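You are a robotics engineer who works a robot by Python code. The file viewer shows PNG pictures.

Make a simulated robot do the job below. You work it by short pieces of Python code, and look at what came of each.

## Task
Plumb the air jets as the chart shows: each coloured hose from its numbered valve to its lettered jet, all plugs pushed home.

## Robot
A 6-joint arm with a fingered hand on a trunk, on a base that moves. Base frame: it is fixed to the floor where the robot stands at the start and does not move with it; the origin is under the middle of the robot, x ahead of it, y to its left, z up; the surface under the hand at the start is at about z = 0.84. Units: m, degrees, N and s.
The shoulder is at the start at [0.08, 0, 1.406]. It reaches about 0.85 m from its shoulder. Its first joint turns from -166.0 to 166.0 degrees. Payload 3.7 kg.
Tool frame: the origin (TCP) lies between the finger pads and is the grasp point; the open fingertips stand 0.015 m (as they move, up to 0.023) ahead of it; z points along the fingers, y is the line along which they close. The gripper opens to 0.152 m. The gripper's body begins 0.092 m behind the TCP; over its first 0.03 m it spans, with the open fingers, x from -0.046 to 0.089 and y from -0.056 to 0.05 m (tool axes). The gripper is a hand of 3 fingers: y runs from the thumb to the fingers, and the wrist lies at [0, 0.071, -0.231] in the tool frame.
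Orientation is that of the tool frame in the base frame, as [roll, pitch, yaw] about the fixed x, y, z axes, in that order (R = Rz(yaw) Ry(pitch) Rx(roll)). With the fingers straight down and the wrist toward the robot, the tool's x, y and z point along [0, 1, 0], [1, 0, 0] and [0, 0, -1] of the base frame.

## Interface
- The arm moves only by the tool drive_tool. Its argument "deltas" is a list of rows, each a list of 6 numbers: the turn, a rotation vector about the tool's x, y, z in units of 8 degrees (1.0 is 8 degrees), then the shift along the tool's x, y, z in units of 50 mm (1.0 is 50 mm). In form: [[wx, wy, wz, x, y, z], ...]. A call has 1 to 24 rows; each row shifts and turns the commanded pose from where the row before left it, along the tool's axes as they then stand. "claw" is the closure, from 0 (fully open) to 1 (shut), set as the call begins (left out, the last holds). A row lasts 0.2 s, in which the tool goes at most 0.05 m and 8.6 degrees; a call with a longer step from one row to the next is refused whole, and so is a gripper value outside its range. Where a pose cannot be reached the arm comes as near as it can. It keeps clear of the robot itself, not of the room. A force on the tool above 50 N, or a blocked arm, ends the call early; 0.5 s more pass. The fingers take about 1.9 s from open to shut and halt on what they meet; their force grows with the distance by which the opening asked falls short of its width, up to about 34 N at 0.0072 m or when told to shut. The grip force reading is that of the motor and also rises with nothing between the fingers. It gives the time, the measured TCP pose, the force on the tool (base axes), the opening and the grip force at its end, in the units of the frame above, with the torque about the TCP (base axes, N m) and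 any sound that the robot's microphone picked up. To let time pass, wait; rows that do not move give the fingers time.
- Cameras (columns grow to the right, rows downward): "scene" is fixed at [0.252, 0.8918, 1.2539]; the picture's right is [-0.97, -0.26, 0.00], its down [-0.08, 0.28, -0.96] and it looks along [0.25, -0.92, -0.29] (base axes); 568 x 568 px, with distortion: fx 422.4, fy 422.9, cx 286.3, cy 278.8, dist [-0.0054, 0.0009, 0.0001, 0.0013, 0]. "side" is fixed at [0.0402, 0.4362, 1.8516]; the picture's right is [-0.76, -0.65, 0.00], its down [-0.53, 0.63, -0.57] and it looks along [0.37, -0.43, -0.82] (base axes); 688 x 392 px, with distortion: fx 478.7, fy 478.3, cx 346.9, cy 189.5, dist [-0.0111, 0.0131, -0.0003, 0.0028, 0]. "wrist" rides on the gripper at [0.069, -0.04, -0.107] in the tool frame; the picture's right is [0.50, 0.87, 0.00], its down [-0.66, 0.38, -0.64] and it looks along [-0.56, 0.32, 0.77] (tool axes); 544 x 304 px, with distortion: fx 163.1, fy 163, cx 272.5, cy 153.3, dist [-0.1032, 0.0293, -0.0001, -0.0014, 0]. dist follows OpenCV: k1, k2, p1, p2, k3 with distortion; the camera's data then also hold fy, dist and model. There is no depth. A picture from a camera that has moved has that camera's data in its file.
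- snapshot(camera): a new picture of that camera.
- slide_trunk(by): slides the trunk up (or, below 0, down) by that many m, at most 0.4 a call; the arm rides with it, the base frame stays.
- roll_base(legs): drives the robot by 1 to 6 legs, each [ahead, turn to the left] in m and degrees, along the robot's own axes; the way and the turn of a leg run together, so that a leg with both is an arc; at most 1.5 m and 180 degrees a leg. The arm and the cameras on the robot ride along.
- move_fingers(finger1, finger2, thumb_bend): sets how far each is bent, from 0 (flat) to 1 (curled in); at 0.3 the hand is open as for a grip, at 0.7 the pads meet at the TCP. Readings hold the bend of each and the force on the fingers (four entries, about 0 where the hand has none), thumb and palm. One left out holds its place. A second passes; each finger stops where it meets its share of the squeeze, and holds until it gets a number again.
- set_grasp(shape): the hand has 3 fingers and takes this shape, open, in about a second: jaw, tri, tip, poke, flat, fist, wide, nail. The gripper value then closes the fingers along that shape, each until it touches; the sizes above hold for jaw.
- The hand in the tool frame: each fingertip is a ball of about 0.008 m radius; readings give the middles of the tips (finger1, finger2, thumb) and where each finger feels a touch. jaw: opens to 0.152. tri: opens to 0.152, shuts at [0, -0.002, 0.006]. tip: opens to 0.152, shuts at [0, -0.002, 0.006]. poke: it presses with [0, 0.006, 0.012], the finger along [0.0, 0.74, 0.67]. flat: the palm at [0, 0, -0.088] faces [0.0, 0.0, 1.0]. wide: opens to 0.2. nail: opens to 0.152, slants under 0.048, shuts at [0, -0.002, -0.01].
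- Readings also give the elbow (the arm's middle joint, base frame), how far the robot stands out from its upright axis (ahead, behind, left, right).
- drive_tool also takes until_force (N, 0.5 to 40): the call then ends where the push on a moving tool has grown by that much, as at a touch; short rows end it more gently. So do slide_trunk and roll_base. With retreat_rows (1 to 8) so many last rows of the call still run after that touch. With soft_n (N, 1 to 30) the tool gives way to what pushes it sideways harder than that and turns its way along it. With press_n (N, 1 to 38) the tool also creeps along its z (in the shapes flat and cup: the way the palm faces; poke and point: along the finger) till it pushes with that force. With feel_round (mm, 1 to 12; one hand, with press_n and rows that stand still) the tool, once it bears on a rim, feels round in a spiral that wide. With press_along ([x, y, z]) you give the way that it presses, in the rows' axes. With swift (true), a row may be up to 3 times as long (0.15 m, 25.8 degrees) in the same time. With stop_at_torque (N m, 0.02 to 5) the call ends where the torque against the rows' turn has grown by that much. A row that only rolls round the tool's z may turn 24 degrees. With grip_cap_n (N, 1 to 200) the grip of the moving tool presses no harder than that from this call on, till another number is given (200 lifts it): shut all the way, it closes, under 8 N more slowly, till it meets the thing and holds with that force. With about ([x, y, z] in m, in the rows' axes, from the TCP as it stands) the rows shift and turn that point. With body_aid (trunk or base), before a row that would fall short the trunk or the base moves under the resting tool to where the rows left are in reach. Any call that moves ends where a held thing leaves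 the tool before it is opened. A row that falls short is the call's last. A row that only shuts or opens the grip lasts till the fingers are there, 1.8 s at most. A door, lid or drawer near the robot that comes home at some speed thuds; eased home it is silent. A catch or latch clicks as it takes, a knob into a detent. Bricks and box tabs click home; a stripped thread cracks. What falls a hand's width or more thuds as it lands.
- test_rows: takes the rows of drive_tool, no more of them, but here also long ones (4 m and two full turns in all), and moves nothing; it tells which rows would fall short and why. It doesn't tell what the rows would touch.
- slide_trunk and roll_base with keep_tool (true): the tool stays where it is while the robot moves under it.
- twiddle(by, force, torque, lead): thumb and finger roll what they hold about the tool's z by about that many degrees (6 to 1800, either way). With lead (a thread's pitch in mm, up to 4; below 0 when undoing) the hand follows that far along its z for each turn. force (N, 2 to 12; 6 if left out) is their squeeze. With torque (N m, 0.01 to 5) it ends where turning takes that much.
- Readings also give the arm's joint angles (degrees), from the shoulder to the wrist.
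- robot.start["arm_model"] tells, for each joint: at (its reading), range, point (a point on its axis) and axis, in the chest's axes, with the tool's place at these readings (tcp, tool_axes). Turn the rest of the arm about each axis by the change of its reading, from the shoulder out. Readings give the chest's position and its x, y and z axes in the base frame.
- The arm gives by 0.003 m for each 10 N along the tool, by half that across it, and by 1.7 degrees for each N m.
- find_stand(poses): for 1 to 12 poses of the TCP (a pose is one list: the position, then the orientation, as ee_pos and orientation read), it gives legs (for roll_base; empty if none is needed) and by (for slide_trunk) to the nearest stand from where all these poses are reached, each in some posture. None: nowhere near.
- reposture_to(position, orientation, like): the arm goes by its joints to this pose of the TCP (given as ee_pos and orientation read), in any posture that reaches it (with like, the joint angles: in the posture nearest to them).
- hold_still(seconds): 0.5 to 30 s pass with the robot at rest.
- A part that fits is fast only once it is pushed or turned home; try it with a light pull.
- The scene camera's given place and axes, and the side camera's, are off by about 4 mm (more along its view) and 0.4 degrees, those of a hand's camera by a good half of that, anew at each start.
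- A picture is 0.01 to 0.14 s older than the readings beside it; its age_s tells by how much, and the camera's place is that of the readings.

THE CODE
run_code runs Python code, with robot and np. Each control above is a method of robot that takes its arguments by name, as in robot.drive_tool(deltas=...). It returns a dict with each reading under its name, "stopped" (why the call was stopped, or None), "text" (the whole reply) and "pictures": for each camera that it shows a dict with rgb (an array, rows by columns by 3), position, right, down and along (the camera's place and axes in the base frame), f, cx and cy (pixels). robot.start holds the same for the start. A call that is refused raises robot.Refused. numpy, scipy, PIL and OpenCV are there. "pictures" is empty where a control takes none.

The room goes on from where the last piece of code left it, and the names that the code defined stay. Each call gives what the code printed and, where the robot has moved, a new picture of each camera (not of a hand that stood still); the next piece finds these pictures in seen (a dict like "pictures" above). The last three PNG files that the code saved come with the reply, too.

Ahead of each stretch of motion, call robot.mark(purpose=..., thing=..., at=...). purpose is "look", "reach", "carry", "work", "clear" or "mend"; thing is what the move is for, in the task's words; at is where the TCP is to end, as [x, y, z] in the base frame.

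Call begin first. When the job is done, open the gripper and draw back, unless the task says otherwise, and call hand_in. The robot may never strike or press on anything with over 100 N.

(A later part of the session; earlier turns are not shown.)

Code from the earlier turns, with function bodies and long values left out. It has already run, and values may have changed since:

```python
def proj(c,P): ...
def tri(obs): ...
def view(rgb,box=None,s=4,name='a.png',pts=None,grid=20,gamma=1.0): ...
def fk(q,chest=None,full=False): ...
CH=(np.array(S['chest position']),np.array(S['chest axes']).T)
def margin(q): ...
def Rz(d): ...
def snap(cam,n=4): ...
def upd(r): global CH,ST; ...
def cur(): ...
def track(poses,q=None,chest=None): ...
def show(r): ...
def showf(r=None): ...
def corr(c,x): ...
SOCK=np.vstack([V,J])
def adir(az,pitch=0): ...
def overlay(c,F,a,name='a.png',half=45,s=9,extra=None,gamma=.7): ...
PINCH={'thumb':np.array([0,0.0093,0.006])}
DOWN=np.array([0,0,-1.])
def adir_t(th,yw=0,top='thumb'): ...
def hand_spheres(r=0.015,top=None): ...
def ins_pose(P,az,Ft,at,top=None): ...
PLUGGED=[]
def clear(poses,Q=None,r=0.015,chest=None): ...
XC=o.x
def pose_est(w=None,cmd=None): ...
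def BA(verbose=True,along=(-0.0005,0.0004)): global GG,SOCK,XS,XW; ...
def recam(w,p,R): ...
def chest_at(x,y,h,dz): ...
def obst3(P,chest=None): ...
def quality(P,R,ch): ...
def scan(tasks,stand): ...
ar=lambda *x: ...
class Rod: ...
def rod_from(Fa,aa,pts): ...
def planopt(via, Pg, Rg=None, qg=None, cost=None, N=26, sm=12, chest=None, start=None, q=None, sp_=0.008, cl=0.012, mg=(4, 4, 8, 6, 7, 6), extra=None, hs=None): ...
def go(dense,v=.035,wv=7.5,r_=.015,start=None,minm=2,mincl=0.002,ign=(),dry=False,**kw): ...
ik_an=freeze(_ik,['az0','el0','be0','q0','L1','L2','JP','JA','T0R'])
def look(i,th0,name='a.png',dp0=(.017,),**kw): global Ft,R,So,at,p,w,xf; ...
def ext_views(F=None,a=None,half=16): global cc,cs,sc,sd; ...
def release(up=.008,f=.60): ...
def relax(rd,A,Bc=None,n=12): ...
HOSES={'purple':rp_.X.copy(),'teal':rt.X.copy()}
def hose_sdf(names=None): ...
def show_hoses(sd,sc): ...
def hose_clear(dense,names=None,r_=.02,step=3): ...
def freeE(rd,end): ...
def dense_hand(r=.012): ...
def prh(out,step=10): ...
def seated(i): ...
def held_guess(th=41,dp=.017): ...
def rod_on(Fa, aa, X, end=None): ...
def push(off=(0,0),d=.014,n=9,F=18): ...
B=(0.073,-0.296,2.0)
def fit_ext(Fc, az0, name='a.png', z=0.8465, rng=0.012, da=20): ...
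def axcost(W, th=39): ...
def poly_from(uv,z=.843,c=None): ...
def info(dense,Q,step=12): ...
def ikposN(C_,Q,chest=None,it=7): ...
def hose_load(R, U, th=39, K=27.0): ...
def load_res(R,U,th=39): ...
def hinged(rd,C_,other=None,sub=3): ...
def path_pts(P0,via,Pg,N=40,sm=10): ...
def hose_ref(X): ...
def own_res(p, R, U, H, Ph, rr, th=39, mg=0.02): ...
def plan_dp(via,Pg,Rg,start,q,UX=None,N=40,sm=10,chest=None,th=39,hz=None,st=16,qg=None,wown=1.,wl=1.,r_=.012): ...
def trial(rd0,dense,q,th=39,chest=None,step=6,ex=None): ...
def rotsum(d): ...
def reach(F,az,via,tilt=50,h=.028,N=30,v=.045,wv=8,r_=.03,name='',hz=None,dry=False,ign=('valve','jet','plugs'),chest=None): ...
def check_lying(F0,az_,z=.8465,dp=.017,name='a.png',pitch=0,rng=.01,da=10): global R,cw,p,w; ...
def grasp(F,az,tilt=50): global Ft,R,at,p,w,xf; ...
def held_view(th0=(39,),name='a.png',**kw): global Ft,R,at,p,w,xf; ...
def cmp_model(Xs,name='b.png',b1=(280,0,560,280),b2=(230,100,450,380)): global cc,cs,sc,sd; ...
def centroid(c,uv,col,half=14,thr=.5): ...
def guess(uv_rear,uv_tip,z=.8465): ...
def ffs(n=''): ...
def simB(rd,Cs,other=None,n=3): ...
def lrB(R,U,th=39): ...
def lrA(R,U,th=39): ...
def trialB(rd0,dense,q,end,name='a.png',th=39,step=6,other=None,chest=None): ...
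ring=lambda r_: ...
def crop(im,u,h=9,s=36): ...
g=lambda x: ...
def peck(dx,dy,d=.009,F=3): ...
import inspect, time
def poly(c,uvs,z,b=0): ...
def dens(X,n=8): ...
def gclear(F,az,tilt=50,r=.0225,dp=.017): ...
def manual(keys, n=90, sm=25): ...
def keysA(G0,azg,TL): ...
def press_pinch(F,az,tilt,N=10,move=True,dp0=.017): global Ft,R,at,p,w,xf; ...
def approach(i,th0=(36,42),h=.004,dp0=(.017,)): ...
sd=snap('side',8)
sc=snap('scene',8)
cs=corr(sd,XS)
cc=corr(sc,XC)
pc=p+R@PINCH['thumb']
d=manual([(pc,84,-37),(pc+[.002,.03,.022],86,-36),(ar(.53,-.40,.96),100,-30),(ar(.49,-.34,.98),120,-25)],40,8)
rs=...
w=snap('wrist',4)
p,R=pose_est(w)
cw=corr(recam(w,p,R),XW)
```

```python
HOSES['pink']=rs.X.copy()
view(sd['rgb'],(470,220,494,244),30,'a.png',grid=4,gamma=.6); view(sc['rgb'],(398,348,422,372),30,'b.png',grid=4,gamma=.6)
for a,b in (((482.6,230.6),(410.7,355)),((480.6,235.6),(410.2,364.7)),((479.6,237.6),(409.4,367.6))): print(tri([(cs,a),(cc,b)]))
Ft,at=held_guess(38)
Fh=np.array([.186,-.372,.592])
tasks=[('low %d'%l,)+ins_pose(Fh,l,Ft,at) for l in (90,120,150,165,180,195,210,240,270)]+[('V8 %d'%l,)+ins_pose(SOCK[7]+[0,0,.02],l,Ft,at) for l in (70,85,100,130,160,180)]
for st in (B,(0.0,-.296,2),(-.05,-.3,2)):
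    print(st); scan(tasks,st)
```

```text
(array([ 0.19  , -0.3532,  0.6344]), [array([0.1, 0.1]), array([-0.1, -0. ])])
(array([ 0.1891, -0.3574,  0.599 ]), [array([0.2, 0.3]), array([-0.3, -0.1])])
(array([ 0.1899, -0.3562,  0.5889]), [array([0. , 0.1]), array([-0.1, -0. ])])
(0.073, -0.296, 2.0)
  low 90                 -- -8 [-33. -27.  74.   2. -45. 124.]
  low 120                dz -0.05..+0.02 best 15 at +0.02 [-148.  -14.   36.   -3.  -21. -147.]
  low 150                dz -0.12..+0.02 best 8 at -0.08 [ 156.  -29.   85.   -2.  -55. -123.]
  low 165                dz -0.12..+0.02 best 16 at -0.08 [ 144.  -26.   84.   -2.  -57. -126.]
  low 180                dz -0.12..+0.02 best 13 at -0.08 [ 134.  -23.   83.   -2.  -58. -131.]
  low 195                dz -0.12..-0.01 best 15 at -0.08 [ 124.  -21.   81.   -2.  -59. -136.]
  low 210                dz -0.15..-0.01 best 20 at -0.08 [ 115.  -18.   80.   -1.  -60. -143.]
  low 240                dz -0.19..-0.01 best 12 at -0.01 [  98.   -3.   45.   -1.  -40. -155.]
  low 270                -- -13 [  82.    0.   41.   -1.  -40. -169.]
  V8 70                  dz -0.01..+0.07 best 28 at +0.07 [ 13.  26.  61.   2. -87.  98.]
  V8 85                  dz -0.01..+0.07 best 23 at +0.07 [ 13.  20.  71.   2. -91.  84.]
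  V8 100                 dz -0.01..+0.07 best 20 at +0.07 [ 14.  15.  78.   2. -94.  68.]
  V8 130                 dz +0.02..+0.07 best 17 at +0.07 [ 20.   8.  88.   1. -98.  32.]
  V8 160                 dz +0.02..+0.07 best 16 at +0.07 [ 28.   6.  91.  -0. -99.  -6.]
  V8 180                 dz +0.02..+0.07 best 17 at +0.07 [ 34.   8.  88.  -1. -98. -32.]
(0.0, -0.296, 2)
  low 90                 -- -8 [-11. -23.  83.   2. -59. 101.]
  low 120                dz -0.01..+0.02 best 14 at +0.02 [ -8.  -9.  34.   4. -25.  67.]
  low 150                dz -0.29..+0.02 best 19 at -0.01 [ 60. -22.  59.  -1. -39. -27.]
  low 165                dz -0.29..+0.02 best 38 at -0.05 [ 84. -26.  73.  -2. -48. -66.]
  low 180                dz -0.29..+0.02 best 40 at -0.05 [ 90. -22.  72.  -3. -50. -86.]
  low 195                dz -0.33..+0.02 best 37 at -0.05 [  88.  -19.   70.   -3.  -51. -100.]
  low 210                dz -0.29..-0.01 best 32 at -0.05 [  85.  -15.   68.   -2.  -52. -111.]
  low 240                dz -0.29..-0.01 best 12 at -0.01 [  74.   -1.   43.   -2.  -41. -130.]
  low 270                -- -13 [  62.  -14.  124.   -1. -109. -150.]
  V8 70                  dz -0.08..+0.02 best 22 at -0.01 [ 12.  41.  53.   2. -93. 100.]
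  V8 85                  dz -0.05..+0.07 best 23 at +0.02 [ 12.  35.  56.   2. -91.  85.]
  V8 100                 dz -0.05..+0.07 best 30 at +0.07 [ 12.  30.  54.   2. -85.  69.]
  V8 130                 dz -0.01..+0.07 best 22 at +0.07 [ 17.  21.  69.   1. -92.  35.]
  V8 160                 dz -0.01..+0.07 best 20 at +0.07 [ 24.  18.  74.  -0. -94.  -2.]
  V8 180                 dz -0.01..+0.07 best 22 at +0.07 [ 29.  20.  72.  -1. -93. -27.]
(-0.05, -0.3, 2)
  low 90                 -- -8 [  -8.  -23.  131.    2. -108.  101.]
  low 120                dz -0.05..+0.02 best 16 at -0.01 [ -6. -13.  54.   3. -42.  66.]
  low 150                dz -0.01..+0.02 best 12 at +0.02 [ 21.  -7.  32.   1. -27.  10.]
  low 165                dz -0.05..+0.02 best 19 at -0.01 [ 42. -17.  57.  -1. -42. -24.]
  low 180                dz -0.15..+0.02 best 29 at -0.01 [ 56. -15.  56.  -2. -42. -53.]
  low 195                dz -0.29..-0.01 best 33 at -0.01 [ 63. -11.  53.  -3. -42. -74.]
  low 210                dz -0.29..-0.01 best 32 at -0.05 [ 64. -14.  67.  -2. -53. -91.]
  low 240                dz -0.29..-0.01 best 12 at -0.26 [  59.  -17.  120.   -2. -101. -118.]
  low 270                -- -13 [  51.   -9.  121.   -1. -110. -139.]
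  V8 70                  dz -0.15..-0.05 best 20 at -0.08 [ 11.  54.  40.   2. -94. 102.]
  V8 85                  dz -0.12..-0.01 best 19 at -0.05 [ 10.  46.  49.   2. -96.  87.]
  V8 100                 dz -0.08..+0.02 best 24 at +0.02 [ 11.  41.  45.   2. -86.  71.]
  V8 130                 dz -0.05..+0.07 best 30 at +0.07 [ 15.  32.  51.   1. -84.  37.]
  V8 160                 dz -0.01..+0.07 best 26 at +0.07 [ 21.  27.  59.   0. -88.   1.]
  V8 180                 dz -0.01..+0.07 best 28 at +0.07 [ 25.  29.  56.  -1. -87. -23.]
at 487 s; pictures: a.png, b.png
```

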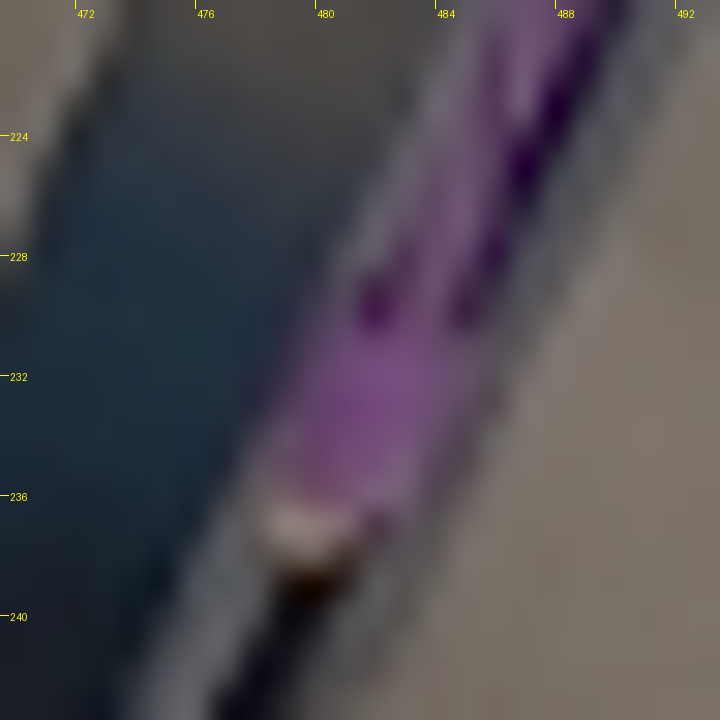

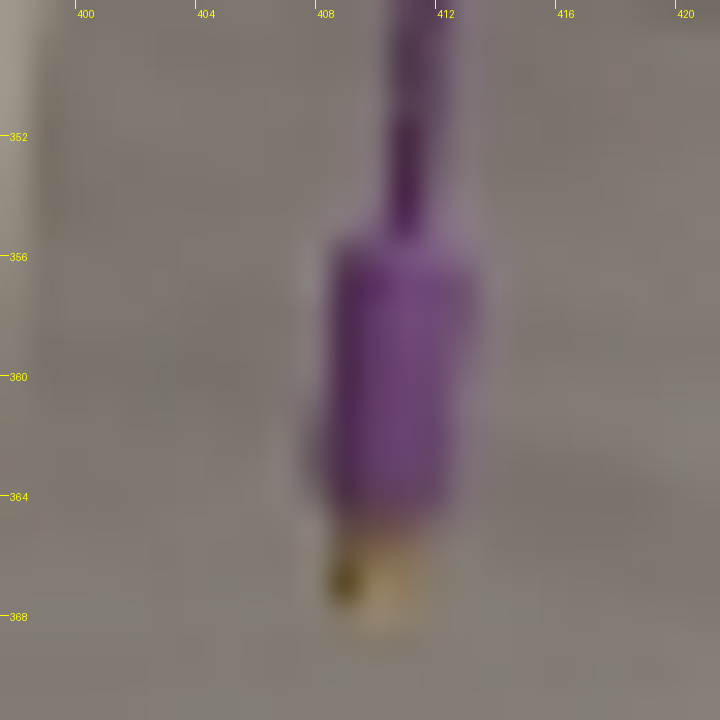

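```python
def planarU(X0,i,C_):
    # way a hinged hose would leave the held plug if it stayed in the upright plane through socket i
    S_=SOCK[i]; r0=np.hypot(*(X0[:,:2]-S_[:2]).T); rd=freeE(Rod(np.c_[r0,0*r0,X0[:,2]],.14,.15,1.3),0); rd.sdf=lambda P:np.ones(len(P))
    other=(ar(0,0,S_[2]),DOWN.copy()); a=DOWN.copy(); U=[];Xs=[]; rz=np.c_[np.hypot(*(C_[:,:2]-S_[:2]).T),C_[:,2]]
    for k in range(len(C_)):
        for t in (1/3,2/3,1,1):
            x=rz[max(0,k-1)]*(1-t)+rz[k]*t; rd.step((ar(x[0],0,x[1])+a*.017,a),other,it=20); rd.X[:,1]=0
        Rk=Rz(np.degrees(np.arctan2(*(C_[k,:2]-S_[:2])[::-1]))); X=rd.X@Rk.T+[S_[0],S_[1],0]; u=X[4]-X[2]; U.append(u/np.linalg.norm(u)); Xs.append(X)
    return np.array(U),Xs
Fh=np.array([.189,-.357,.601]); Xp=HOSES['purple'][::-1].copy()
rq=Rod(Xp.copy(),.14,.15,1.3); relax(rq,(Fh,DOWN.copy()),seated(15),20); Xp=rq.X.copy(); HOSES['purple']=Xp[::-1].copy(); print(np.round(Xp[::2],3).tolist())
Ft,at=held_guess(38); V=SOCK[7]; hz2=hose_sdf(['teal','pink'])
via=[ar(.17,-.35,.72),ar(.16,-.33,.90),ar(.24,-.24,.98),ar(.38,-.21,.98),ar(.51,-.30,.97),V+[0,.03,.085]]
t0=time.time()
for st,dz,l0,l1 in (((-.05,-.3,2),.015,175,100),):
    ch=chest_at(*st,dz); Pg,Rg=ins_pose(Fh,l0,Ft,at); m0,qg,_=quality(Pg,Rg,ch); Pi,Ri=ins_pose(V+[0,0,.03],l1,Ft,at); m1,qi,_=quality(Pi,Ri,ch); print(m0,m1,qg,qi)
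    N=40; C_=path_pts(Pg,via,Pi,N); UX=planarU(Xp,15,C_); print(np.round(UX[0][::4],2).tolist())
    d,Q=plan_dp(via,Pi,Ri,(Pg,Rg),qg,UX,N=N,qg=qi,hz=hz2,wxz=8,lr=lrA,chest=ch,th=38)
    Qd=track(d,q=qg,chest=ch)
    for (P,R_),q in list(zip(d,Qd))[::12]:
        a=R_@adir_t(38); print(np.round(P,3),'lean %4d pitch %3d'%(np.degrees(np.arctan2(R_[0,0],-R_[1,0]))%360,np.degrees(np.arctan2(a[2],np.cross([0,0,1],R_[:,0])@a))),'xz %.2f'%R_[2,0],np.round(q))
    o=trialB(rq,d,qg,0,'a.png',th=38,other=seated(15),chest=ch); print(rotsum(d),time.time()-t0)
```

```text
[[0.189, -0.357, 0.586], [0.189, -0.357, 0.63], [0.189, -0.357, 0.674], [0.191, -0.357, 0.718], [0.195, -0.358, 0.762], [0.202, -0.36, 0.806], [0.213, -0.362, 0.848], [0.23, -0.366, 0.888], [0.256, -0.372, 0.923], [0.293, -0.38, 0.945], [0.334, -0.389, 0.94], [0.355, -0.394, 0.904], [0.355, -0.394, 0.86]]
24.24833340762899 24.871242427168426 [ 43.7868 -11.7279  44.2483  -2.1316 -34.1556 -35.0097] [ 10.9283  39.9737  49.493    1.899  -90.1288  71.0606]
[[0.13, -0.03, 0.99], [-0.16, 0.04, 0.99], [-0.21, 0.06, 0.98], [0.02, -0.01, 1.0], [0.16, -0.13, 0.98], [0.13, -0.3, 0.94], [-0.04, -0.34, 0.94], [-0.15, -0.19, 0.97], [-0.23, -0.09, 0.97], [-0.26, 0.04, 0.96]]
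dp cost 593.2
[ 0.172 -0.355  0.615] lean  175 pitch -90 xz 0.00 [ 44. -12.  44.  -2. -34. -35.]
[ 0.171 -0.352  0.671] lean  175 pitch -94 xz -0.00 [ 53. -24.  70.   3. -44. -48.]
[ 0.17  -0.349  0.727] lean  176 pitch -97 xz -0.01 [ 62. -32.  88.   5. -53. -60.]
[ 0.166 -0.343  0.782] lean  180 pitch -98 xz -0.02 [ 70. -37. 104.   7. -63. -72.]
[ 0.163 -0.337  0.838] lean  187 pitch -98 xz -0.02 [ 76. -40. 118.   7. -76. -84.]
[ 0.162 -0.329  0.892] lean  197 pitch -99 xz -0.00 [ 78. -40. 130.   7. -90. -94.]
[ 0.187 -0.299  0.927] lean  210 pitch -107 xz 0.03 [  70.  -37.  132.   15. -100.  -96.]
[ 0.218 -0.264  0.958] lean  223 pitch -117 xz 0.07 [  59.  -31.  130.   26. -106.  -94.]
[ 0.257 -0.237  0.979] lean  236 pitch -125 xz 0.07 [  44.  -22.  125.   34. -108.  -88.]
[ 0.311 -0.225  0.98 ] lean  243 pitch -123 xz 0.06 [  30.  -11.  118.   33. -108.  -81.]
[ 0.366 -0.214  0.98 ] lean  240 pitch -119 xz 0.05 [  20.   -5.  115.   28. -105.  -69.]
[ 0.414 -0.234  0.977] lean  226 pitch -116 xz 0.03 [  16.   -3.  114.   22. -100.  -54.]
[ 0.46  -0.265  0.974] lean  207 pitch -114 xz 0.03 [ 12.  -1. 113.  14. -95. -34.]
[ 0.504 -0.299  0.97 ] lean  187 pitch -111 xz 0.03 [  7.   4. 108.   6. -93. -12.]
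[ 0.523 -0.349  0.967] lean  167 pitch -107 xz 0.03 [  6.  10. 102.  -0. -97.   8.]
[ 0.537 -0.403  0.963] lean  143 pitch -101 xz 0.05 [   7.   18.   92.   -3. -100.   30.]
[ 0.548 -0.449  0.949] lean  116 pitch -94 xz 0.04 [ 10.  31.  71.  -1. -99.  56.]
[ 0.172 -0.355  0.615] kap   1.2 side  -0.1 hand 0.001 (0, 26) mid [ 0.213 -0.363  0.843] tail [ 0.355 -0.394  0.882] az    0 pitch -90
[ 0.171 -0.352  0.671] kap  -0.5 side   0.1 hand 0.001 (1, 24) mid [ 0.2   -0.359  0.898] tail [ 0.355 -0.394  0.882] az    0 pitch -90
[ 0.17  -0.349  0.727] kap  -1.6 side   0.3 hand 0.000 (1, 24) mid [ 0.199 -0.357  0.949] tail [ 0.355 -0.394  0.882] az    0 pitch -90
[ 0.166 -0.343  0.782] kap  -1.8 side   0.4 hand 0.000 (1, 24) mid [ 0.21  -0.356  0.997] tail [ 0.355 -0.394  0.882] az    0 pitch -90
[ 0.163 -0.337  0.838] kap  -1.1 side   0.3 hand 0.001 (1, 24) mid [ 0.23  -0.361  1.038] tail [ 0.355 -0.394  0.882] az    0 pitch -90
[ 0.162 -0.329  0.892] kap   0.4 side  -0.7 hand 0.001 (0, 26) mid [ 0.254 -0.371  1.069] tail [ 0.355 -0.394  0.882] az    0 pitch -90
[ 0.187 -0.299  0.927] kap  -0.0 side  -2.0 hand 0.001 (0, 26) mid [ 0.267 -0.385  1.083] tail [ 0.355 -0.394  0.882] az    0 pitch -90
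[ 0.218 -0.264  0.958] kap  -2.1 side  -2.7 hand -0.000 (1, 24) mid [ 0.268 -0.401  1.085] tail [ 0.355 -0.394  0.882] az    0 pitch -90
[ 0.257 -0.237  0.979] kap  -1.5 side   2.6 hand -0.000 (1, 24) mid [ 0.273 -0.397  1.088] tail [ 0.355 -0.394  0.882] az    0 pitch -90
[ 0.311 -0.225  0.98 ] kap   0.5 side   2.0 hand 0.001 (1, 24) mid [ 0.306 -0.384  1.1  ] tail [ 0.355 -0.394  0.882] az    0 pitch -90
[ 0.366 -0.214  0.98 ] kap   0.9 side   1.2 hand 0.001 (1, 24) mid [ 0.332 -0.367  1.104] tail [ 0.355 -0.394  0.882] az    0 pitch -90
[ 0.414 -0.234  0.977] kap   1.2 side   0.9 hand -0.000 (9, 41) mid [ 0.345 -0.367  1.105] tail [ 0.355 -0.394  0.882] az    0 pitch -90
[ 0.46  -0.265  0.974] kap   1.1 side   0.9 hand -0.000 (9, 41) mid [ 0.354 -0.367  1.105] tail [ 0.355 -0.394  0.882] az    0 pitch -90
[ 0.504 -0.299  0.97 ] kap   0.5 side   0.7 hand 0.000 (9, 41) mid [ 0.374 -0.362  1.103] tail [ 0.355 -0.394  0.882] az    0 pitch -90
[ 0.523 -0.349  0.967] kap   0.2 side   0.5 hand 0.000 (1, 24) mid [ 0.387 -0.371  1.103] tail [ 0.355 -0.394  0.882] az    0 pitch -90
[ 0.537 -0.403  0.963] kap  -1.1 side   3.5 hand -0.000 (1, 24) mid [ 0.407 -0.378  1.1  ] tail [ 0.355 -0.394  0.882] az    0 pitch -90
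[ 0.548 -0.449  0.949] kap  -1.3 side   1.9 hand -0.001 (1, 24) mid [ 0.431 -0.405  1.092] tail [ 0.355 -0.394  0.882] az    0 pitch -90
[ 0.546 -0.461  0.919] kap  -0.8 side  -1.2 hand 0.000 (1, 24) mid [ 0.44  -0.428  1.08 ] tail [ 0.355 -0.394  0.882] az    0 pitch -90
232.89965157867138 20.56615114212036
at 487 s; pictures: a.png
```

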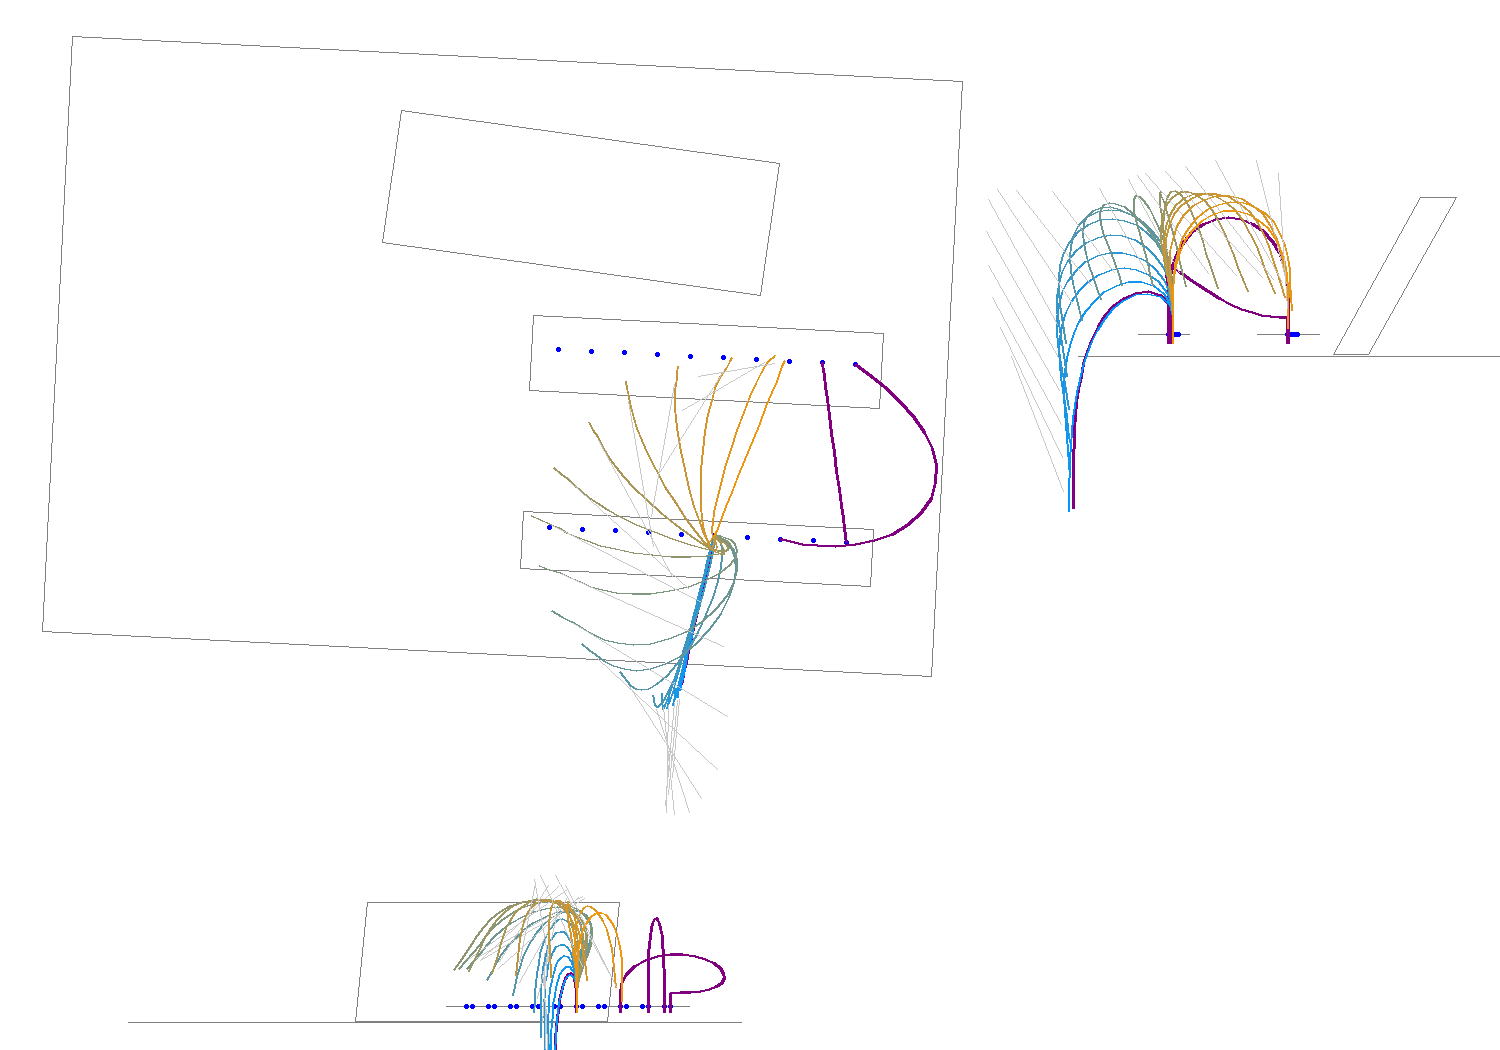

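```python
def pc_of(F): return np.array(F)+[0,0,.017]
def keysP(l0,l1,tm=-38,lm=150): return [(pc_of(Fh),l0,-38),(ar(.178,-.35,.75),l0,-38),(ar(.175,-.335,.89),(l0+lm)/2,(tm-38)/2),(ar(.245,-.26,.925),lm,tm),(ar(.38,-.23,.945),(lm+l1)/2,(tm-38)/2),(ar(.50,-.31,.95),l1+5,-38),(V+[0,.03,.075],l1,-38),(V+[0,0,.045],l1,-38)]
for st in ((-.05,-.3,2),(-.09,-.3,2),(-.05,-.40,2),(-.09,-.40,2),(-.12,-.35,2)):
    for dz in (.015,.068):
        out=[]
        for l0,l1,tm,lm in ((175,100,-38,150),(175,110,-48,165),(175,120,-55,175)):
            ch=chest_at(*st,dz); d=manual(keysP(l0,l1,tm,lm),60,10)[(0 if dz<.02 else 5):]; m0,qg,_=quality(*d[0],ch)
            if qg is None: out.append(None); continue
            Qd=track(d,q=qg,chest=ch); out.append((round(m0),round(min(margin(x) for x in Qd)) if not np.isnan(Qd).any() else None,round(np.nanmin(Qd[:,2]))))
        print(st,dz,out)
```

```text
(-0.05, -0.3, 2) 0.015 [(27, -2, 47), (27, 1, 47), (27, 2, 47)]
(-0.05, -0.3, 2) 0.068 [(18, 9, 23), (18, 12, 39), (18, 13, 47)]
(-0.09, -0.3, 2) 0.015 [(23, None, 29), (23, 2, 32), (23, 4, 43)]
(-0.09, -0.3, 2) 0.068 [(25, None, 27), (25, None, 19), (25, None, 16)]
(-0.05, -0.4, 2) 0.015 [(27, 0, 47), (27, 2, 47), (27, 4, 47)]
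(-0.05, -0.4, 2) 0.068 [(18, 11, 32), (18, 14, 44), (18, 15, 52)]
(-0.09, -0.4, 2) 0.015 [(23, None, 26), (23, 4, 38), (23, 6, 43)]
(-0.09, -0.4, 2) 0.068 [(26, None, 19), (26, None, 22), (26, 17, 19)]
(-0.12, -0.35, 2) 0.015 [(20, None, 27), (20, None, 21), (20, None, 28)]
(-0.12, -0.35, 2) 0.068 [(31, None, 18), (31, None, 24), (31, None, 17)]
at 487 s; pictures: none, as the robot has not moved
```

```python
p,R=cur(); pc=p+R@PINCH['thumb']
d=manual([(pc,84,-37),(pc+[.002,.03,.022],86,-37),(ar(.55,-.40,.94),100,-40),(ar(.55,-.33,.955),120,-44)],40,8); d[0]=(p,R)
robot.mark(purpose='clear',thing='draw back from valve 9',at=[float(v) for v in d[-1][0]])
r=go(d,.035,7,r_=.026,ign=('valve','plugs'))
if r is not None:
    robot.mark(purpose='reach',thing='hanging purple plug',at=[.172,-.355,.615])
    r=upd(robot.roll_base(legs=[[-.11,0]])); show(r); print(CH[0],np.degrees(np.arctan2(CH[1][1,0],CH[1][0,0])))
```

```text
rows 8 margin 12.4 step 7.2 q3min 66 {'table': (0.0542, 0, 4), 'valve': (0.0188, 0, 4), 'chart': (0.0407, 0, 13), 'plugs': (0.0088, 0, 0)} qend [  -9.    8.   96.   -4. -103.   71.]
t 488.8 stop None pos [0.5441, -0.3218, 0.9553] rpy [135.8, 0.0, 30.3] F [-0.6, 0.4, -0.1] w 0.0386 ff 0.0 q [-9.2, 7.5, 0.0, 96.6, -4.0, -102.8, 70.1] chest [0.0726, -0.2975, 1.4742]
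t 490.6 stop None pos [0.433, -0.326, 0.956] rpy [135.9, 0.0, 30.1] F [-0.1, 0.5, -0.4] w 0.0386 ff 0.0 q [-9.1, 7.6, 0.0, 96.6, -3.9, -102.8, 70.2] chest [-0.0377, -0.3001, 1.4745]
[-0.0377 -0.3001  1.4745] 1.9885583271067437
at 491 s; pictures: scene, wrist, side
```

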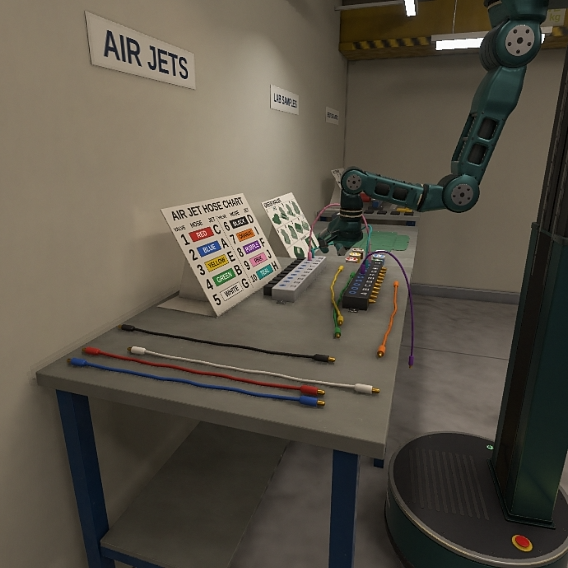

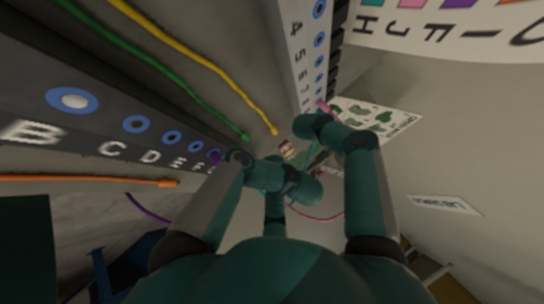

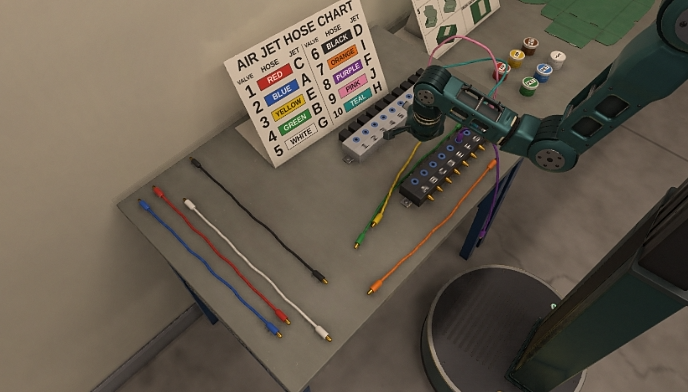

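```python
B=(-.0377,-.3001,2.0)
p,R=cur(); pc=p+R@PINCH['thumb']; L0=175; pre=pc_of(Fh)+adir(L0)*.04
d=manual([(pc,120,-44),(ar(.34,-.27,.95),145,-46),(ar(.215,-.27,.925),168,-48),(ar(.15,-.33,.85),L0,-42),(pre+[0,0,.12],L0,-38),(pre+[0,0,.056],L0,-38)],80,15); d[0]=(p,R)
print(hose_clear(d,r_=.026,step=8))
r=go(d,.04,7,r_=.026)
if r is not None:
    r=upd(robot.slide_trunk(by=-.055)); show(r)
    r=upd(robot.hold_still(seconds=.5))
    w=snap('wrist',6); p,R=pose_est(w); cw=corr(recam(w,p,R),XW); overlay(cw,Fh,DOWN,'a.png',half=40,s=10,gamma=.6); So=Fh; ext_views(Fh,DOWN,half=24)
```

```text
[(0.072, 5), (0.061, 5), (0.069, 5), (0.064, 5), (0.062, 5), (0.055, 5), (0.045, 4), (0.043, 4), (0.035, 4), (0.033, 4), (0.031, 4)]
rows 16 margin 11.8 step 77.4 q3min 50 {'table': (0.0449, 9, 0), 'column': (-0.0993, 9, 16)} qend [ 79. -17.  51.  -3. -34. -69.]
NOT DRIVEN {'column': (-0.0993, 9, 16)}
at 491 s; pictures: none, as the robot has not moved
```

```python
Ft,at=held_guess(38); hzf=hose_sdf(); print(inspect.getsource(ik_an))
chL=(CH[0]-[0,0,.055],CH[1])
for l in (160,170,180,190,200):
    for off in (0,.03):
        P_,R_=ins_pose(Fh+adir(l)*off,l,Ft,at); m,q_,_=quality(P_,R_,chL); print(l,off,round(m),np.round(q_))
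L0=172; Pq,Rq=ins_pose(Fh+adir(L0)*.03+[0,0,.056],L0,Ft,at); qq=quality(Pq,Rq,CH)[1]
d,Q=planopt([ar(.33,-.28,.95),ar(.19,-.29,.92),ar(.15,-.335,.80)],Pq,Rq,qg=qq,extra=lambda P:hzf(P)-.005,hs=hand_spheres(.026)); info(d,Q); print(rotsum(d),hose_clear(d,r_=.026,step=10))
go(d,.04,7,r_=.026,dry=True);
```

```text
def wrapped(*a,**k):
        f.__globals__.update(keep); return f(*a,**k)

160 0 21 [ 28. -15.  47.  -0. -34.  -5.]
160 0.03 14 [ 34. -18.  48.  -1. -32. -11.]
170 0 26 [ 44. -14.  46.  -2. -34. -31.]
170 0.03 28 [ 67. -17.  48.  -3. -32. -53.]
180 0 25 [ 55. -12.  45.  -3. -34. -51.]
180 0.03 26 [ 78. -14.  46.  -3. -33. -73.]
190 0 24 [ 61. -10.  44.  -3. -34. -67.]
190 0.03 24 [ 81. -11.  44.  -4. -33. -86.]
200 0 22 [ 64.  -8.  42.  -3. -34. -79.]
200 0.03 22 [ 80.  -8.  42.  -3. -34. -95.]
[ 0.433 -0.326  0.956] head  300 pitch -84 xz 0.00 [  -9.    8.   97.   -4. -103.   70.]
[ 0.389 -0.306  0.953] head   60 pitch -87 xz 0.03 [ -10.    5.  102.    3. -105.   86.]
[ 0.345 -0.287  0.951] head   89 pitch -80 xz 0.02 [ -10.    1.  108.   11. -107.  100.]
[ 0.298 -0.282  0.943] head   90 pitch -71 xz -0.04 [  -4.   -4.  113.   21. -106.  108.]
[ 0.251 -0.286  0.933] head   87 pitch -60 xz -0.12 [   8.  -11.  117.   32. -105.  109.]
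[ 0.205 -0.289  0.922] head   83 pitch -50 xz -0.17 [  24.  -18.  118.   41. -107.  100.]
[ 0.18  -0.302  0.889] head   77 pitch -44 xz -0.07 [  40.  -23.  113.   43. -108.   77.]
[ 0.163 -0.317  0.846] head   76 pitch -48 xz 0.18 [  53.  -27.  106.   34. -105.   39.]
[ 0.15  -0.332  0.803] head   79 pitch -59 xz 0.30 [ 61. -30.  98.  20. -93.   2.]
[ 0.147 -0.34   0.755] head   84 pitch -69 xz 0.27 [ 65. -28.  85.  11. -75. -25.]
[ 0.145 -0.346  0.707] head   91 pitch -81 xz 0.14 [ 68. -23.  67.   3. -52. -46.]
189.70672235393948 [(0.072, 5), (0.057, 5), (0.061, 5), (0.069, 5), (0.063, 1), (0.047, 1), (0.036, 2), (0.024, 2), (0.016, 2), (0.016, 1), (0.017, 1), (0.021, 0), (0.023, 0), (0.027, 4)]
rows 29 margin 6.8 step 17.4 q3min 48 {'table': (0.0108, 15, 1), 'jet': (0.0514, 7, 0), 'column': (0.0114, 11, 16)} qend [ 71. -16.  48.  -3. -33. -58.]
at 491 s; pictures: scene, wrist, side
```

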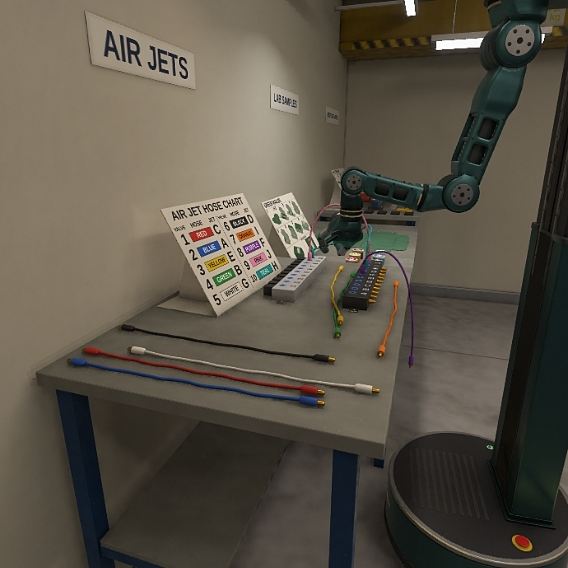

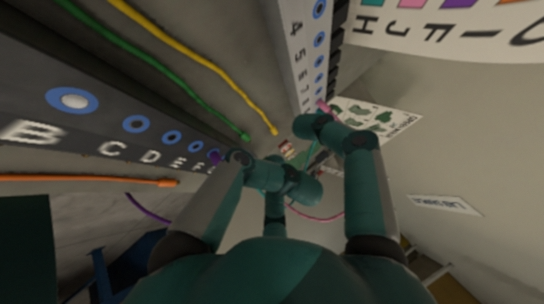

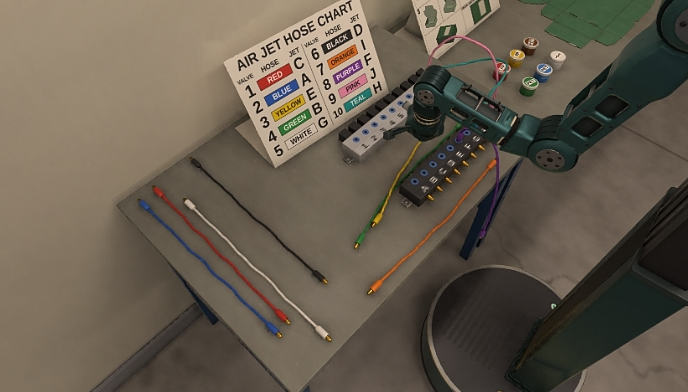

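```python
def chk(d,ch,q=None,r_=.016,step=6,pr=True):
    q=quality(*d[0],ch)[1] if q is None else q; Qd=track(d,q=q,chest=ch); cl=clear(d,Qd,r_,ch)
    if pr:
        for (P,R_),x in list(zip(d,Qd))[::step]: print(np.round(P,3),np.round(x),None if np.isnan(x).any() else round(float(obst3(fk(x,ch,True)[2][2:3],ch)['column'][0]-.06),3))
    return round(min(margin(x) for x in Qd),1),round(np.abs(np.diff(Qd,axis=0)).max()),round(np.nanmin(Qd[:,2])),cl
d2=manual(keysP(172,110,-48,165),60,10)[4:]; print(chk(d2,CH,step=4))
```

```text
[ 0.174 -0.352  0.677] [ 45. -16.  51.  -2. -37. -33.] 0.047
[ 0.169 -0.349  0.734] [ 46. -27.  77.  -1. -52. -35.] 0.003
[ 0.167 -0.344  0.792] [ 45. -34.  95.  -0. -61. -34.] -0.027
[ 0.166 -0.337  0.848] [ 41. -41. 110.   1. -68. -29.] -0.04
[ 0.179 -0.318  0.891] [ -2. -44. 120.  -1. -72.  16.] -0.125
[ 0.213 -0.282  0.913] [-35. -38. 123.  -5. -80.  52.] -0.063
[ 0.259 -0.253  0.927] [-37. -28. 121.  -6. -90.  59.] -0.014
[ 0.314 -0.237  0.936] [-32. -15. 115.  -5. -98.  64.] 0.043
[ 0.37  -0.233  0.944] [ -26.   -2.  106.   -3. -103.   70.] 0.107
[ 0.421 -0.254  0.948] [ -19.    7.   97.   -1. -103.   72.] 0.161
[ 0.469 -0.286  0.95 ] [ -11.   16.   85.    1. -102.   73.] 0.214
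[ 0.504 -0.329  0.951] [ -4.  23.  75.   2. -99.  72.] 0.252
[ 0.525 -0.382  0.951] [  3.  27.  68.   2. -96.  68.] 0.275
[ 0.541 -0.433  0.943] [  9.  32.  58.   2. -91.  63.] 0.296
(np.float64(11.6), 17, 46, {'table': (0.0238, 8, 1), 'valve': (0.0366, 55, 0), 'jet': (0.0502, 26, 0), 'plugs': (0.0179, 55, 4), 'column': (-0.1254, 16, 16)})
at 491 s; pictures: none, as the robot has not moved
```

```python
def base_after(b,leg):
    s,t=leg; h=np.radians(b[2]); tr=np.radians(t)
    if abs(tr)<1e-6: return (b[0]+s*np.cos(h),b[1]+s*np.sin(h),b[2])
    Rr=s/tr; return (b[0]+Rr*(np.sin(h+tr)-np.sin(h)),b[1]-Rr*(np.cos(h+tr)-np.cos(h)),b[2]+t)
for leg in ((0,-30),(0,-45),(0,-60),(0,40),(0,60),(-.05,-30),(-.05,-45),(-.05,45),(-.08,-20),(-.08,30)):
    st=base_after(B,leg); ch=chest_at(*st,.068); ch0=chest_at(*st,.01); out=[]
    for l0,l1,tm,lm in ((172,110,-48,165),(160,110,-42,145),(185,120,-52,180)):
        d2=manual(keysP(l0,l1,tm,lm),60,10); m0=quality(*d2[0],ch0)[0]
        try: a=chk(d2[5:],ch,pr=False); out.append((round(m0),float(a[0]),a[1],a[2],a[3].get('column',(.06,))[0]))
        except Exception as e: out.append(None)
    print(leg,np.round(st,3),out)
```

```text
(0, -30) [ -0.038  -0.3   -28.   ] [(15, 12.3, 7, 45, -0.0922), (22, 11.1, 7, 45, -0.0585), (15, 12.7, 13, 52, -0.1333)]
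(0, -45) [ -0.038  -0.3   -43.   ] [(28, 13.1, 7, 38, -0.0663), (30, 11.7, 7, 38, -0.0417), (22, 13.7, 7, 47, -0.1045)]
(0, -60) [ -0.038  -0.3   -58.   ] [(29, 14.0, 13, 17, -0.0571), (28, 12.4, 13, 17, -0.0376), (29, 14.8, 7, 37, -0.0808)]
(0, 40) [-0.038 -0.3   42.   ] [None, None, (23, 12.3, 11, 33, -0.0971)]
(0, 60) [-0.038 -0.3   62.   ] [None, None, None]
(-0.05, -30) [ -0.086  -0.289 -28.   ] [None, None, None]
(-0.05, -45) [ -0.083  -0.283 -43.   ] [None, None, None]
(-0.05, 45) [-0.082 -0.32  47.   ] [None, None, None]
(-0.08, -20) [ -0.117  -0.289 -18.   ] [None, None, None]
(-0.08, 30) [-0.113 -0.323 32.   ] [None, None, None]
at 491 s; pictures: none, as the robot has not moved
```

```python
def prl(d,qg,ch,th=38,step=12):
    Qd=track(d,q=qg,chest=ch)
    for (P,R_),q in list(zip(d,Qd))[::step]:
        a=R_@adir_t(th); print(np.round(P,3),'lean %4d pitch %3d'%(np.degrees(np.arctan2(R_[0,0],-R_[1,0]))%360,np.degrees(np.arctan2(a[2],np.cross([0,0,1],R_[:,0])@a))),'xz %.2f'%R_[2,0],np.round(q))
L0=178
for x1,y1 in ((.165,-.16),(.16,-.11)):
  for l0,lm,tm,l1 in ((178,165,-45,110),(178,190,-50,110),(170,145,-35,105)):
    ks=[(pc_of(Fh),l0,-38),(ar(.18,-.33,.68),l0,-38),(ar(.165,(y1-.33)/2,.78),(l0+lm)/2,(tm-38)/2),(ar(x1,y1,.89),lm,tm),(ar(.26,y1+.01,.935),lm,tm),(ar(.40,-.19,.945),(lm+l1)/2,(tm-38)/2),(ar(.51,-.31,.95),l1+5,-38),(V+[0,.03,.075],l1,-38),(V+[0,0,.045],l1,-38)]
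    d2=manual(ks,70,8)[5:]
    try: print(y1,l0,lm,tm,chk(d2,CH,pr=False))
    except Exception as e: print(e)
```

```text
-0.16 178 165 -45 (np.float64(11.8), 19, 46, {'table': (0.0409, 10, 1), 'valve': (0.0366, 64, 0), 'jet': (0.0557, 32, 4), 'plugs': (0.0179, 64, 4), 'column': (-0.0334, 4, 16)})
-0.16 178 190 -50 (np.float64(12.7), 20, 46, {'table': (0.0409, 10, 5), 'valve': (0.0366, 64, 0), 'jet': (0.0553, 32, 4), 'plugs': (0.0179, 64, 4), 'column': (-0.0423, 5, 16)})
-0.16 170 145 -35 (np.float64(9.0), 14, 42, {'table': (0.0335, 10, 1), 'valve': (0.0366, 64, 0), 'jet': (0.0562, 33, 4), 'plugs': (0.0191, 64, 4), 'column': (-0.0178, 3, 16)})
-0.11 178 165 -45 (np.float64(11.9), 20, 46, {'table': (0.0427, 10, 1), 'valve': (0.0366, 64, 0), 'jet': (0.0584, 36, 4), 'plugs': (0.0179, 64, 4), 'column': (-0.0261, 3, 16)})
-0.11 178 190 -50 (np.float64(12.7), 20, 46, {'table': (0.0426, 10, 5), 'valve': (0.0366, 64, 0), 'jet': (0.0582, 36, 4), 'plugs': (0.0179, 64, 4), 'column': (-0.0313, 3, 16)})
-0.11 170 145 -35 (np.float64(9.7), 15, 42, {'table': (0.0354, 10, 1), 'valve': (0.0366, 64, 0), 'jet': (0.0587, 36, 4), 'plugs': (0.0191, 64, 4), 'column': (-0.0119, 2, 16)})
at 491 s; pictures: none, as the robot has not moved
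```

```python
def keysW(l0,lm,tm,l1,x1=.165,y1=-.14): return [(pc_of(Fh),l0,-38),(ar(.185,-.32,.68),l0,-38),(ar(.17,-.22,.77),(l0+lm)/2,(tm-38)/2),(ar(x1,y1,.89),lm,tm),(ar(.26,y1+.01,.935),lm,tm),(ar(.40,-.19,.945),(lm+l1)/2,(tm-38)/2),(ar(.51,-.31,.95),l1+5,-38),(V+[0,.03,.075],l1,-38),(V+[0,0,.045],l1,-38)]
for leg in ((0,0),(0,-12),(0,-20),(-.03,0),(-.02,-10)):
    st=base_after(B,leg); ch=chest_at(*st,.068); ch0=chest_at(*st,.01); out=[]
    for a_ in ((170,145,-38,108),(160,140,-38,108),(180,155,-42,112)):
        d2=manual(keysW(*a_),70,8); m0=quality(*d2[0],ch0)[0]
        try: a=chk(d2[5:],ch,pr=False); out.append((round(m0),float(a[0]),a[1],a[2],a[3].get('column',(.06,))[0]))
        except Exception as e: out.append(None)
    print(leg,np.round(st,3),out)
st=base_after(B,(0,-15)); ch=chest_at(*st,.068); d2=manual(keysW(170,145,-38,108),100,12)[7:]; print(chk(d2,ch,step=6))
o=trialB(rq,d2,quality(*d2[0],ch)[1],0,'a.png',th=38,other=seated(15),chest=ch,step=3)
```

```text
(0, 0) [-0.038 -0.3    2.   ] [(23, 10.0, 14, 45, -0.0016), (17, 10.3, 10, 45, 0.0137), (29, 10.8, 17, 48, -0.0164)]
(0, -12) [ -0.038  -0.3   -10.   ] [(14, 10.4, 11, 46, 0.0127), (12, 10.7, 9, 46, 0.0273), (19, 11.2, 15, 49, -0.0036)]
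(0, -20) [ -0.038  -0.3   -18.   ] [(12, 10.7, 10, 45, 0.0197), (14, 11.1, 7, 45, 0.0336), (15, 11.5, 13, 49, 0.0047)]
(-0.03, 0) [-0.068 -0.301  2.   ] [None, None, (28, 11.6, 11, 24, -0.0319)]
(-0.02, -10) [-0.058 -0.299 -8.   ] [(21, 10.6, 9, 31, -0.005), (20, 11.0, 8, 31, 0.0079), (25, 11.6, 11, 37, -0.0187)]
[ 0.174 -0.319  0.676] [-30. -17.  51.   2. -36.  27.] 0.03
[ 0.169 -0.278  0.717] [-67. -22.  69.   2. -49.  67.] 0.051
[ 0.163 -0.234  0.756] [-83. -21.  81.   2. -60.  89.] 0.077
[ 0.159 -0.197  0.8  ] [-88. -18.  90.   2. -72. 100.] 0.086
[ 0.158 -0.163  0.848] [-91. -15.  99.   2. -83. 108.] 0.088
[ 0.168 -0.137  0.891] [-89. -10. 105.   2. -94. 111.] 0.087
[ 0.214 -0.128  0.918] [ -80.   -6.  107.    2. -100.  102.] 0.087
[ 0.267 -0.132  0.936] [ -69.   -2.  106.    2. -104.   94.] 0.096
[ 0.321 -0.152  0.941] [ -59.    3.  102.    2. -104.   90.] 0.115
[ 0.374 -0.175  0.945] [ -50.    9.   95.    2. -104.   88.] 0.144
[ 0.42  -0.209  0.947] [ -42.   14.   89.    2. -103.   86.] 0.174
[ 0.46  -0.251  0.949] [ -34.   18.   82.    2. -101.   82.] 0.205
[ 0.498 -0.295  0.951] [-27.  24.  74.   2. -98.  80.] 0.24
[ 0.52  -0.348  0.951] [-19.  27.  68.   2. -96.  75.] 0.264
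[ 0.536 -0.403  0.951] [-13.  31.  62.   2. -94.  70.] 0.287
[ 0.545 -0.453  0.934] [ -7.  35.  51.   2. -87.  65.] 0.309
(np.float64(10.5), 8, 46, {'table': (0.0312, 16, 1), 'valve': (0.0366, 92, 0), 'jet': (0.0567, 48, 4), 'plugs': (0.0184, 92, 4), 'column': (0.0145, 2, 16)})
[ 0.174 -0.319  0.676] kap  25.5 side -80.7 hand 0.000 (0, 15) mid [ 0.205 -0.409  0.873] tail [ 0.355 -0.394  0.882] az    0 pitch -90
[ 0.169 -0.278  0.717] kap  -0.7 side   0.0 hand 0.001 (1, 24) mid [ 0.217 -0.307  0.937] tail [ 0.355 -0.394  0.882] az    0 pitch -90
[ 0.163 -0.234  0.756] kap   1.1 side  -0.5 hand 0.001 (0, 26) mid [ 0.229 -0.287  0.964] tail [ 0.355 -0.394  0.882] az    0 pitch -90
[ 0.159 -0.197  0.8  ] kap   3.3 side  -1.3 hand 0.002 (0, 26) mid [ 0.241 -0.277  0.989] tail [ 0.355 -0.394  0.882] az    0 pitch -90
[ 0.158 -0.163  0.848] kap   6.2 side  -2.3 hand 0.003 (0, 26) mid [ 0.252 -0.272  1.011] tail [ 0.355 -0.394  0.882] az    0 pitch -90
[ 0.168 -0.137  0.891] kap   8.7 side  -3.3 hand 0.003 (0, 26) mid [ 0.265 -0.268  1.027] tail [ 0.355 -0.394  0.882] az    0 pitch -90
[ 0.214 -0.128  0.918] kap   7.4 side  -4.1 hand 0.003 (0, 26) mid [ 0.292 -0.271  1.049] tail [ 0.355 -0.394  0.882] az    0 pitch -90
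[ 0.267 -0.132  0.936] kap   5.6 side  -4.2 hand 0.003 (0, 26) mid [ 0.319 -0.28   1.067] tail [ 0.355 -0.394  0.882] az    0 pitch -90
[ 0.321 -0.152  0.941] kap   3.4 side  -3.1 hand 0.002 (0, 26) mid [ 0.342 -0.296  1.08 ] tail [ 0.355 -0.394  0.882] az    0 pitch -90
[ 0.374 -0.175  0.945] kap   1.9 side  -2.4 hand 0.002 (0, 26) mid [ 0.363 -0.312  1.089] tail [ 0.355 -0.394  0.882] az    0 pitch -90
[ 0.42  -0.209  0.947] kap   0.4 side  -2.0 hand 0.001 (0, 26) mid [ 0.374 -0.33   1.095] tail [ 0.355 -0.394  0.882] az    0 pitch -90
[ 0.46  -0.251  0.949] kap  -0.7 side  -1.8 hand 0.001 (0, 26) mid [ 0.383 -0.347  1.099] tail [ 0.355 -0.394  0.882] az    0 pitch -90
[ 0.498 -0.295  0.951] kap  -1.5 side  -2.5 hand 0.000 (1, 24) mid [ 0.394 -0.36   1.1  ] tail [ 0.355 -0.394  0.882] az    0 pitch -90
[ 0.52  -0.348  0.951] kap -13.3 side -13.7 hand -0.002 (1, 24) mid [ 0.387 -0.35   1.096] tail [ 0.355 -0.394  0.882] az    0 pitch -90
[ 0.536 -0.403  0.951] kap  -4.3 side  -7.6 hand -0.001 (1, 24) mid [ 0.41  -0.39   1.097] tail [ 0.355 -0.394  0.882] az    0 pitch -90
[ 0.545 -0.453  0.934] kap  -2.4 side  -1.9 hand -0.001 (1, 24) mid [ 0.434 -0.416  1.087] tail [ 0.355 -0.394  0.882] az    0 pitch -90
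[ 0.546 -0.467  0.922] kap  -0.8 side  -0.9 hand -0.000 (1, 24) mid [ 0.44 -0.43  1.08] tail [ 0.355 -0.394  0.882] az    0 pitch -90
at 491 s; pictures: a.png
```

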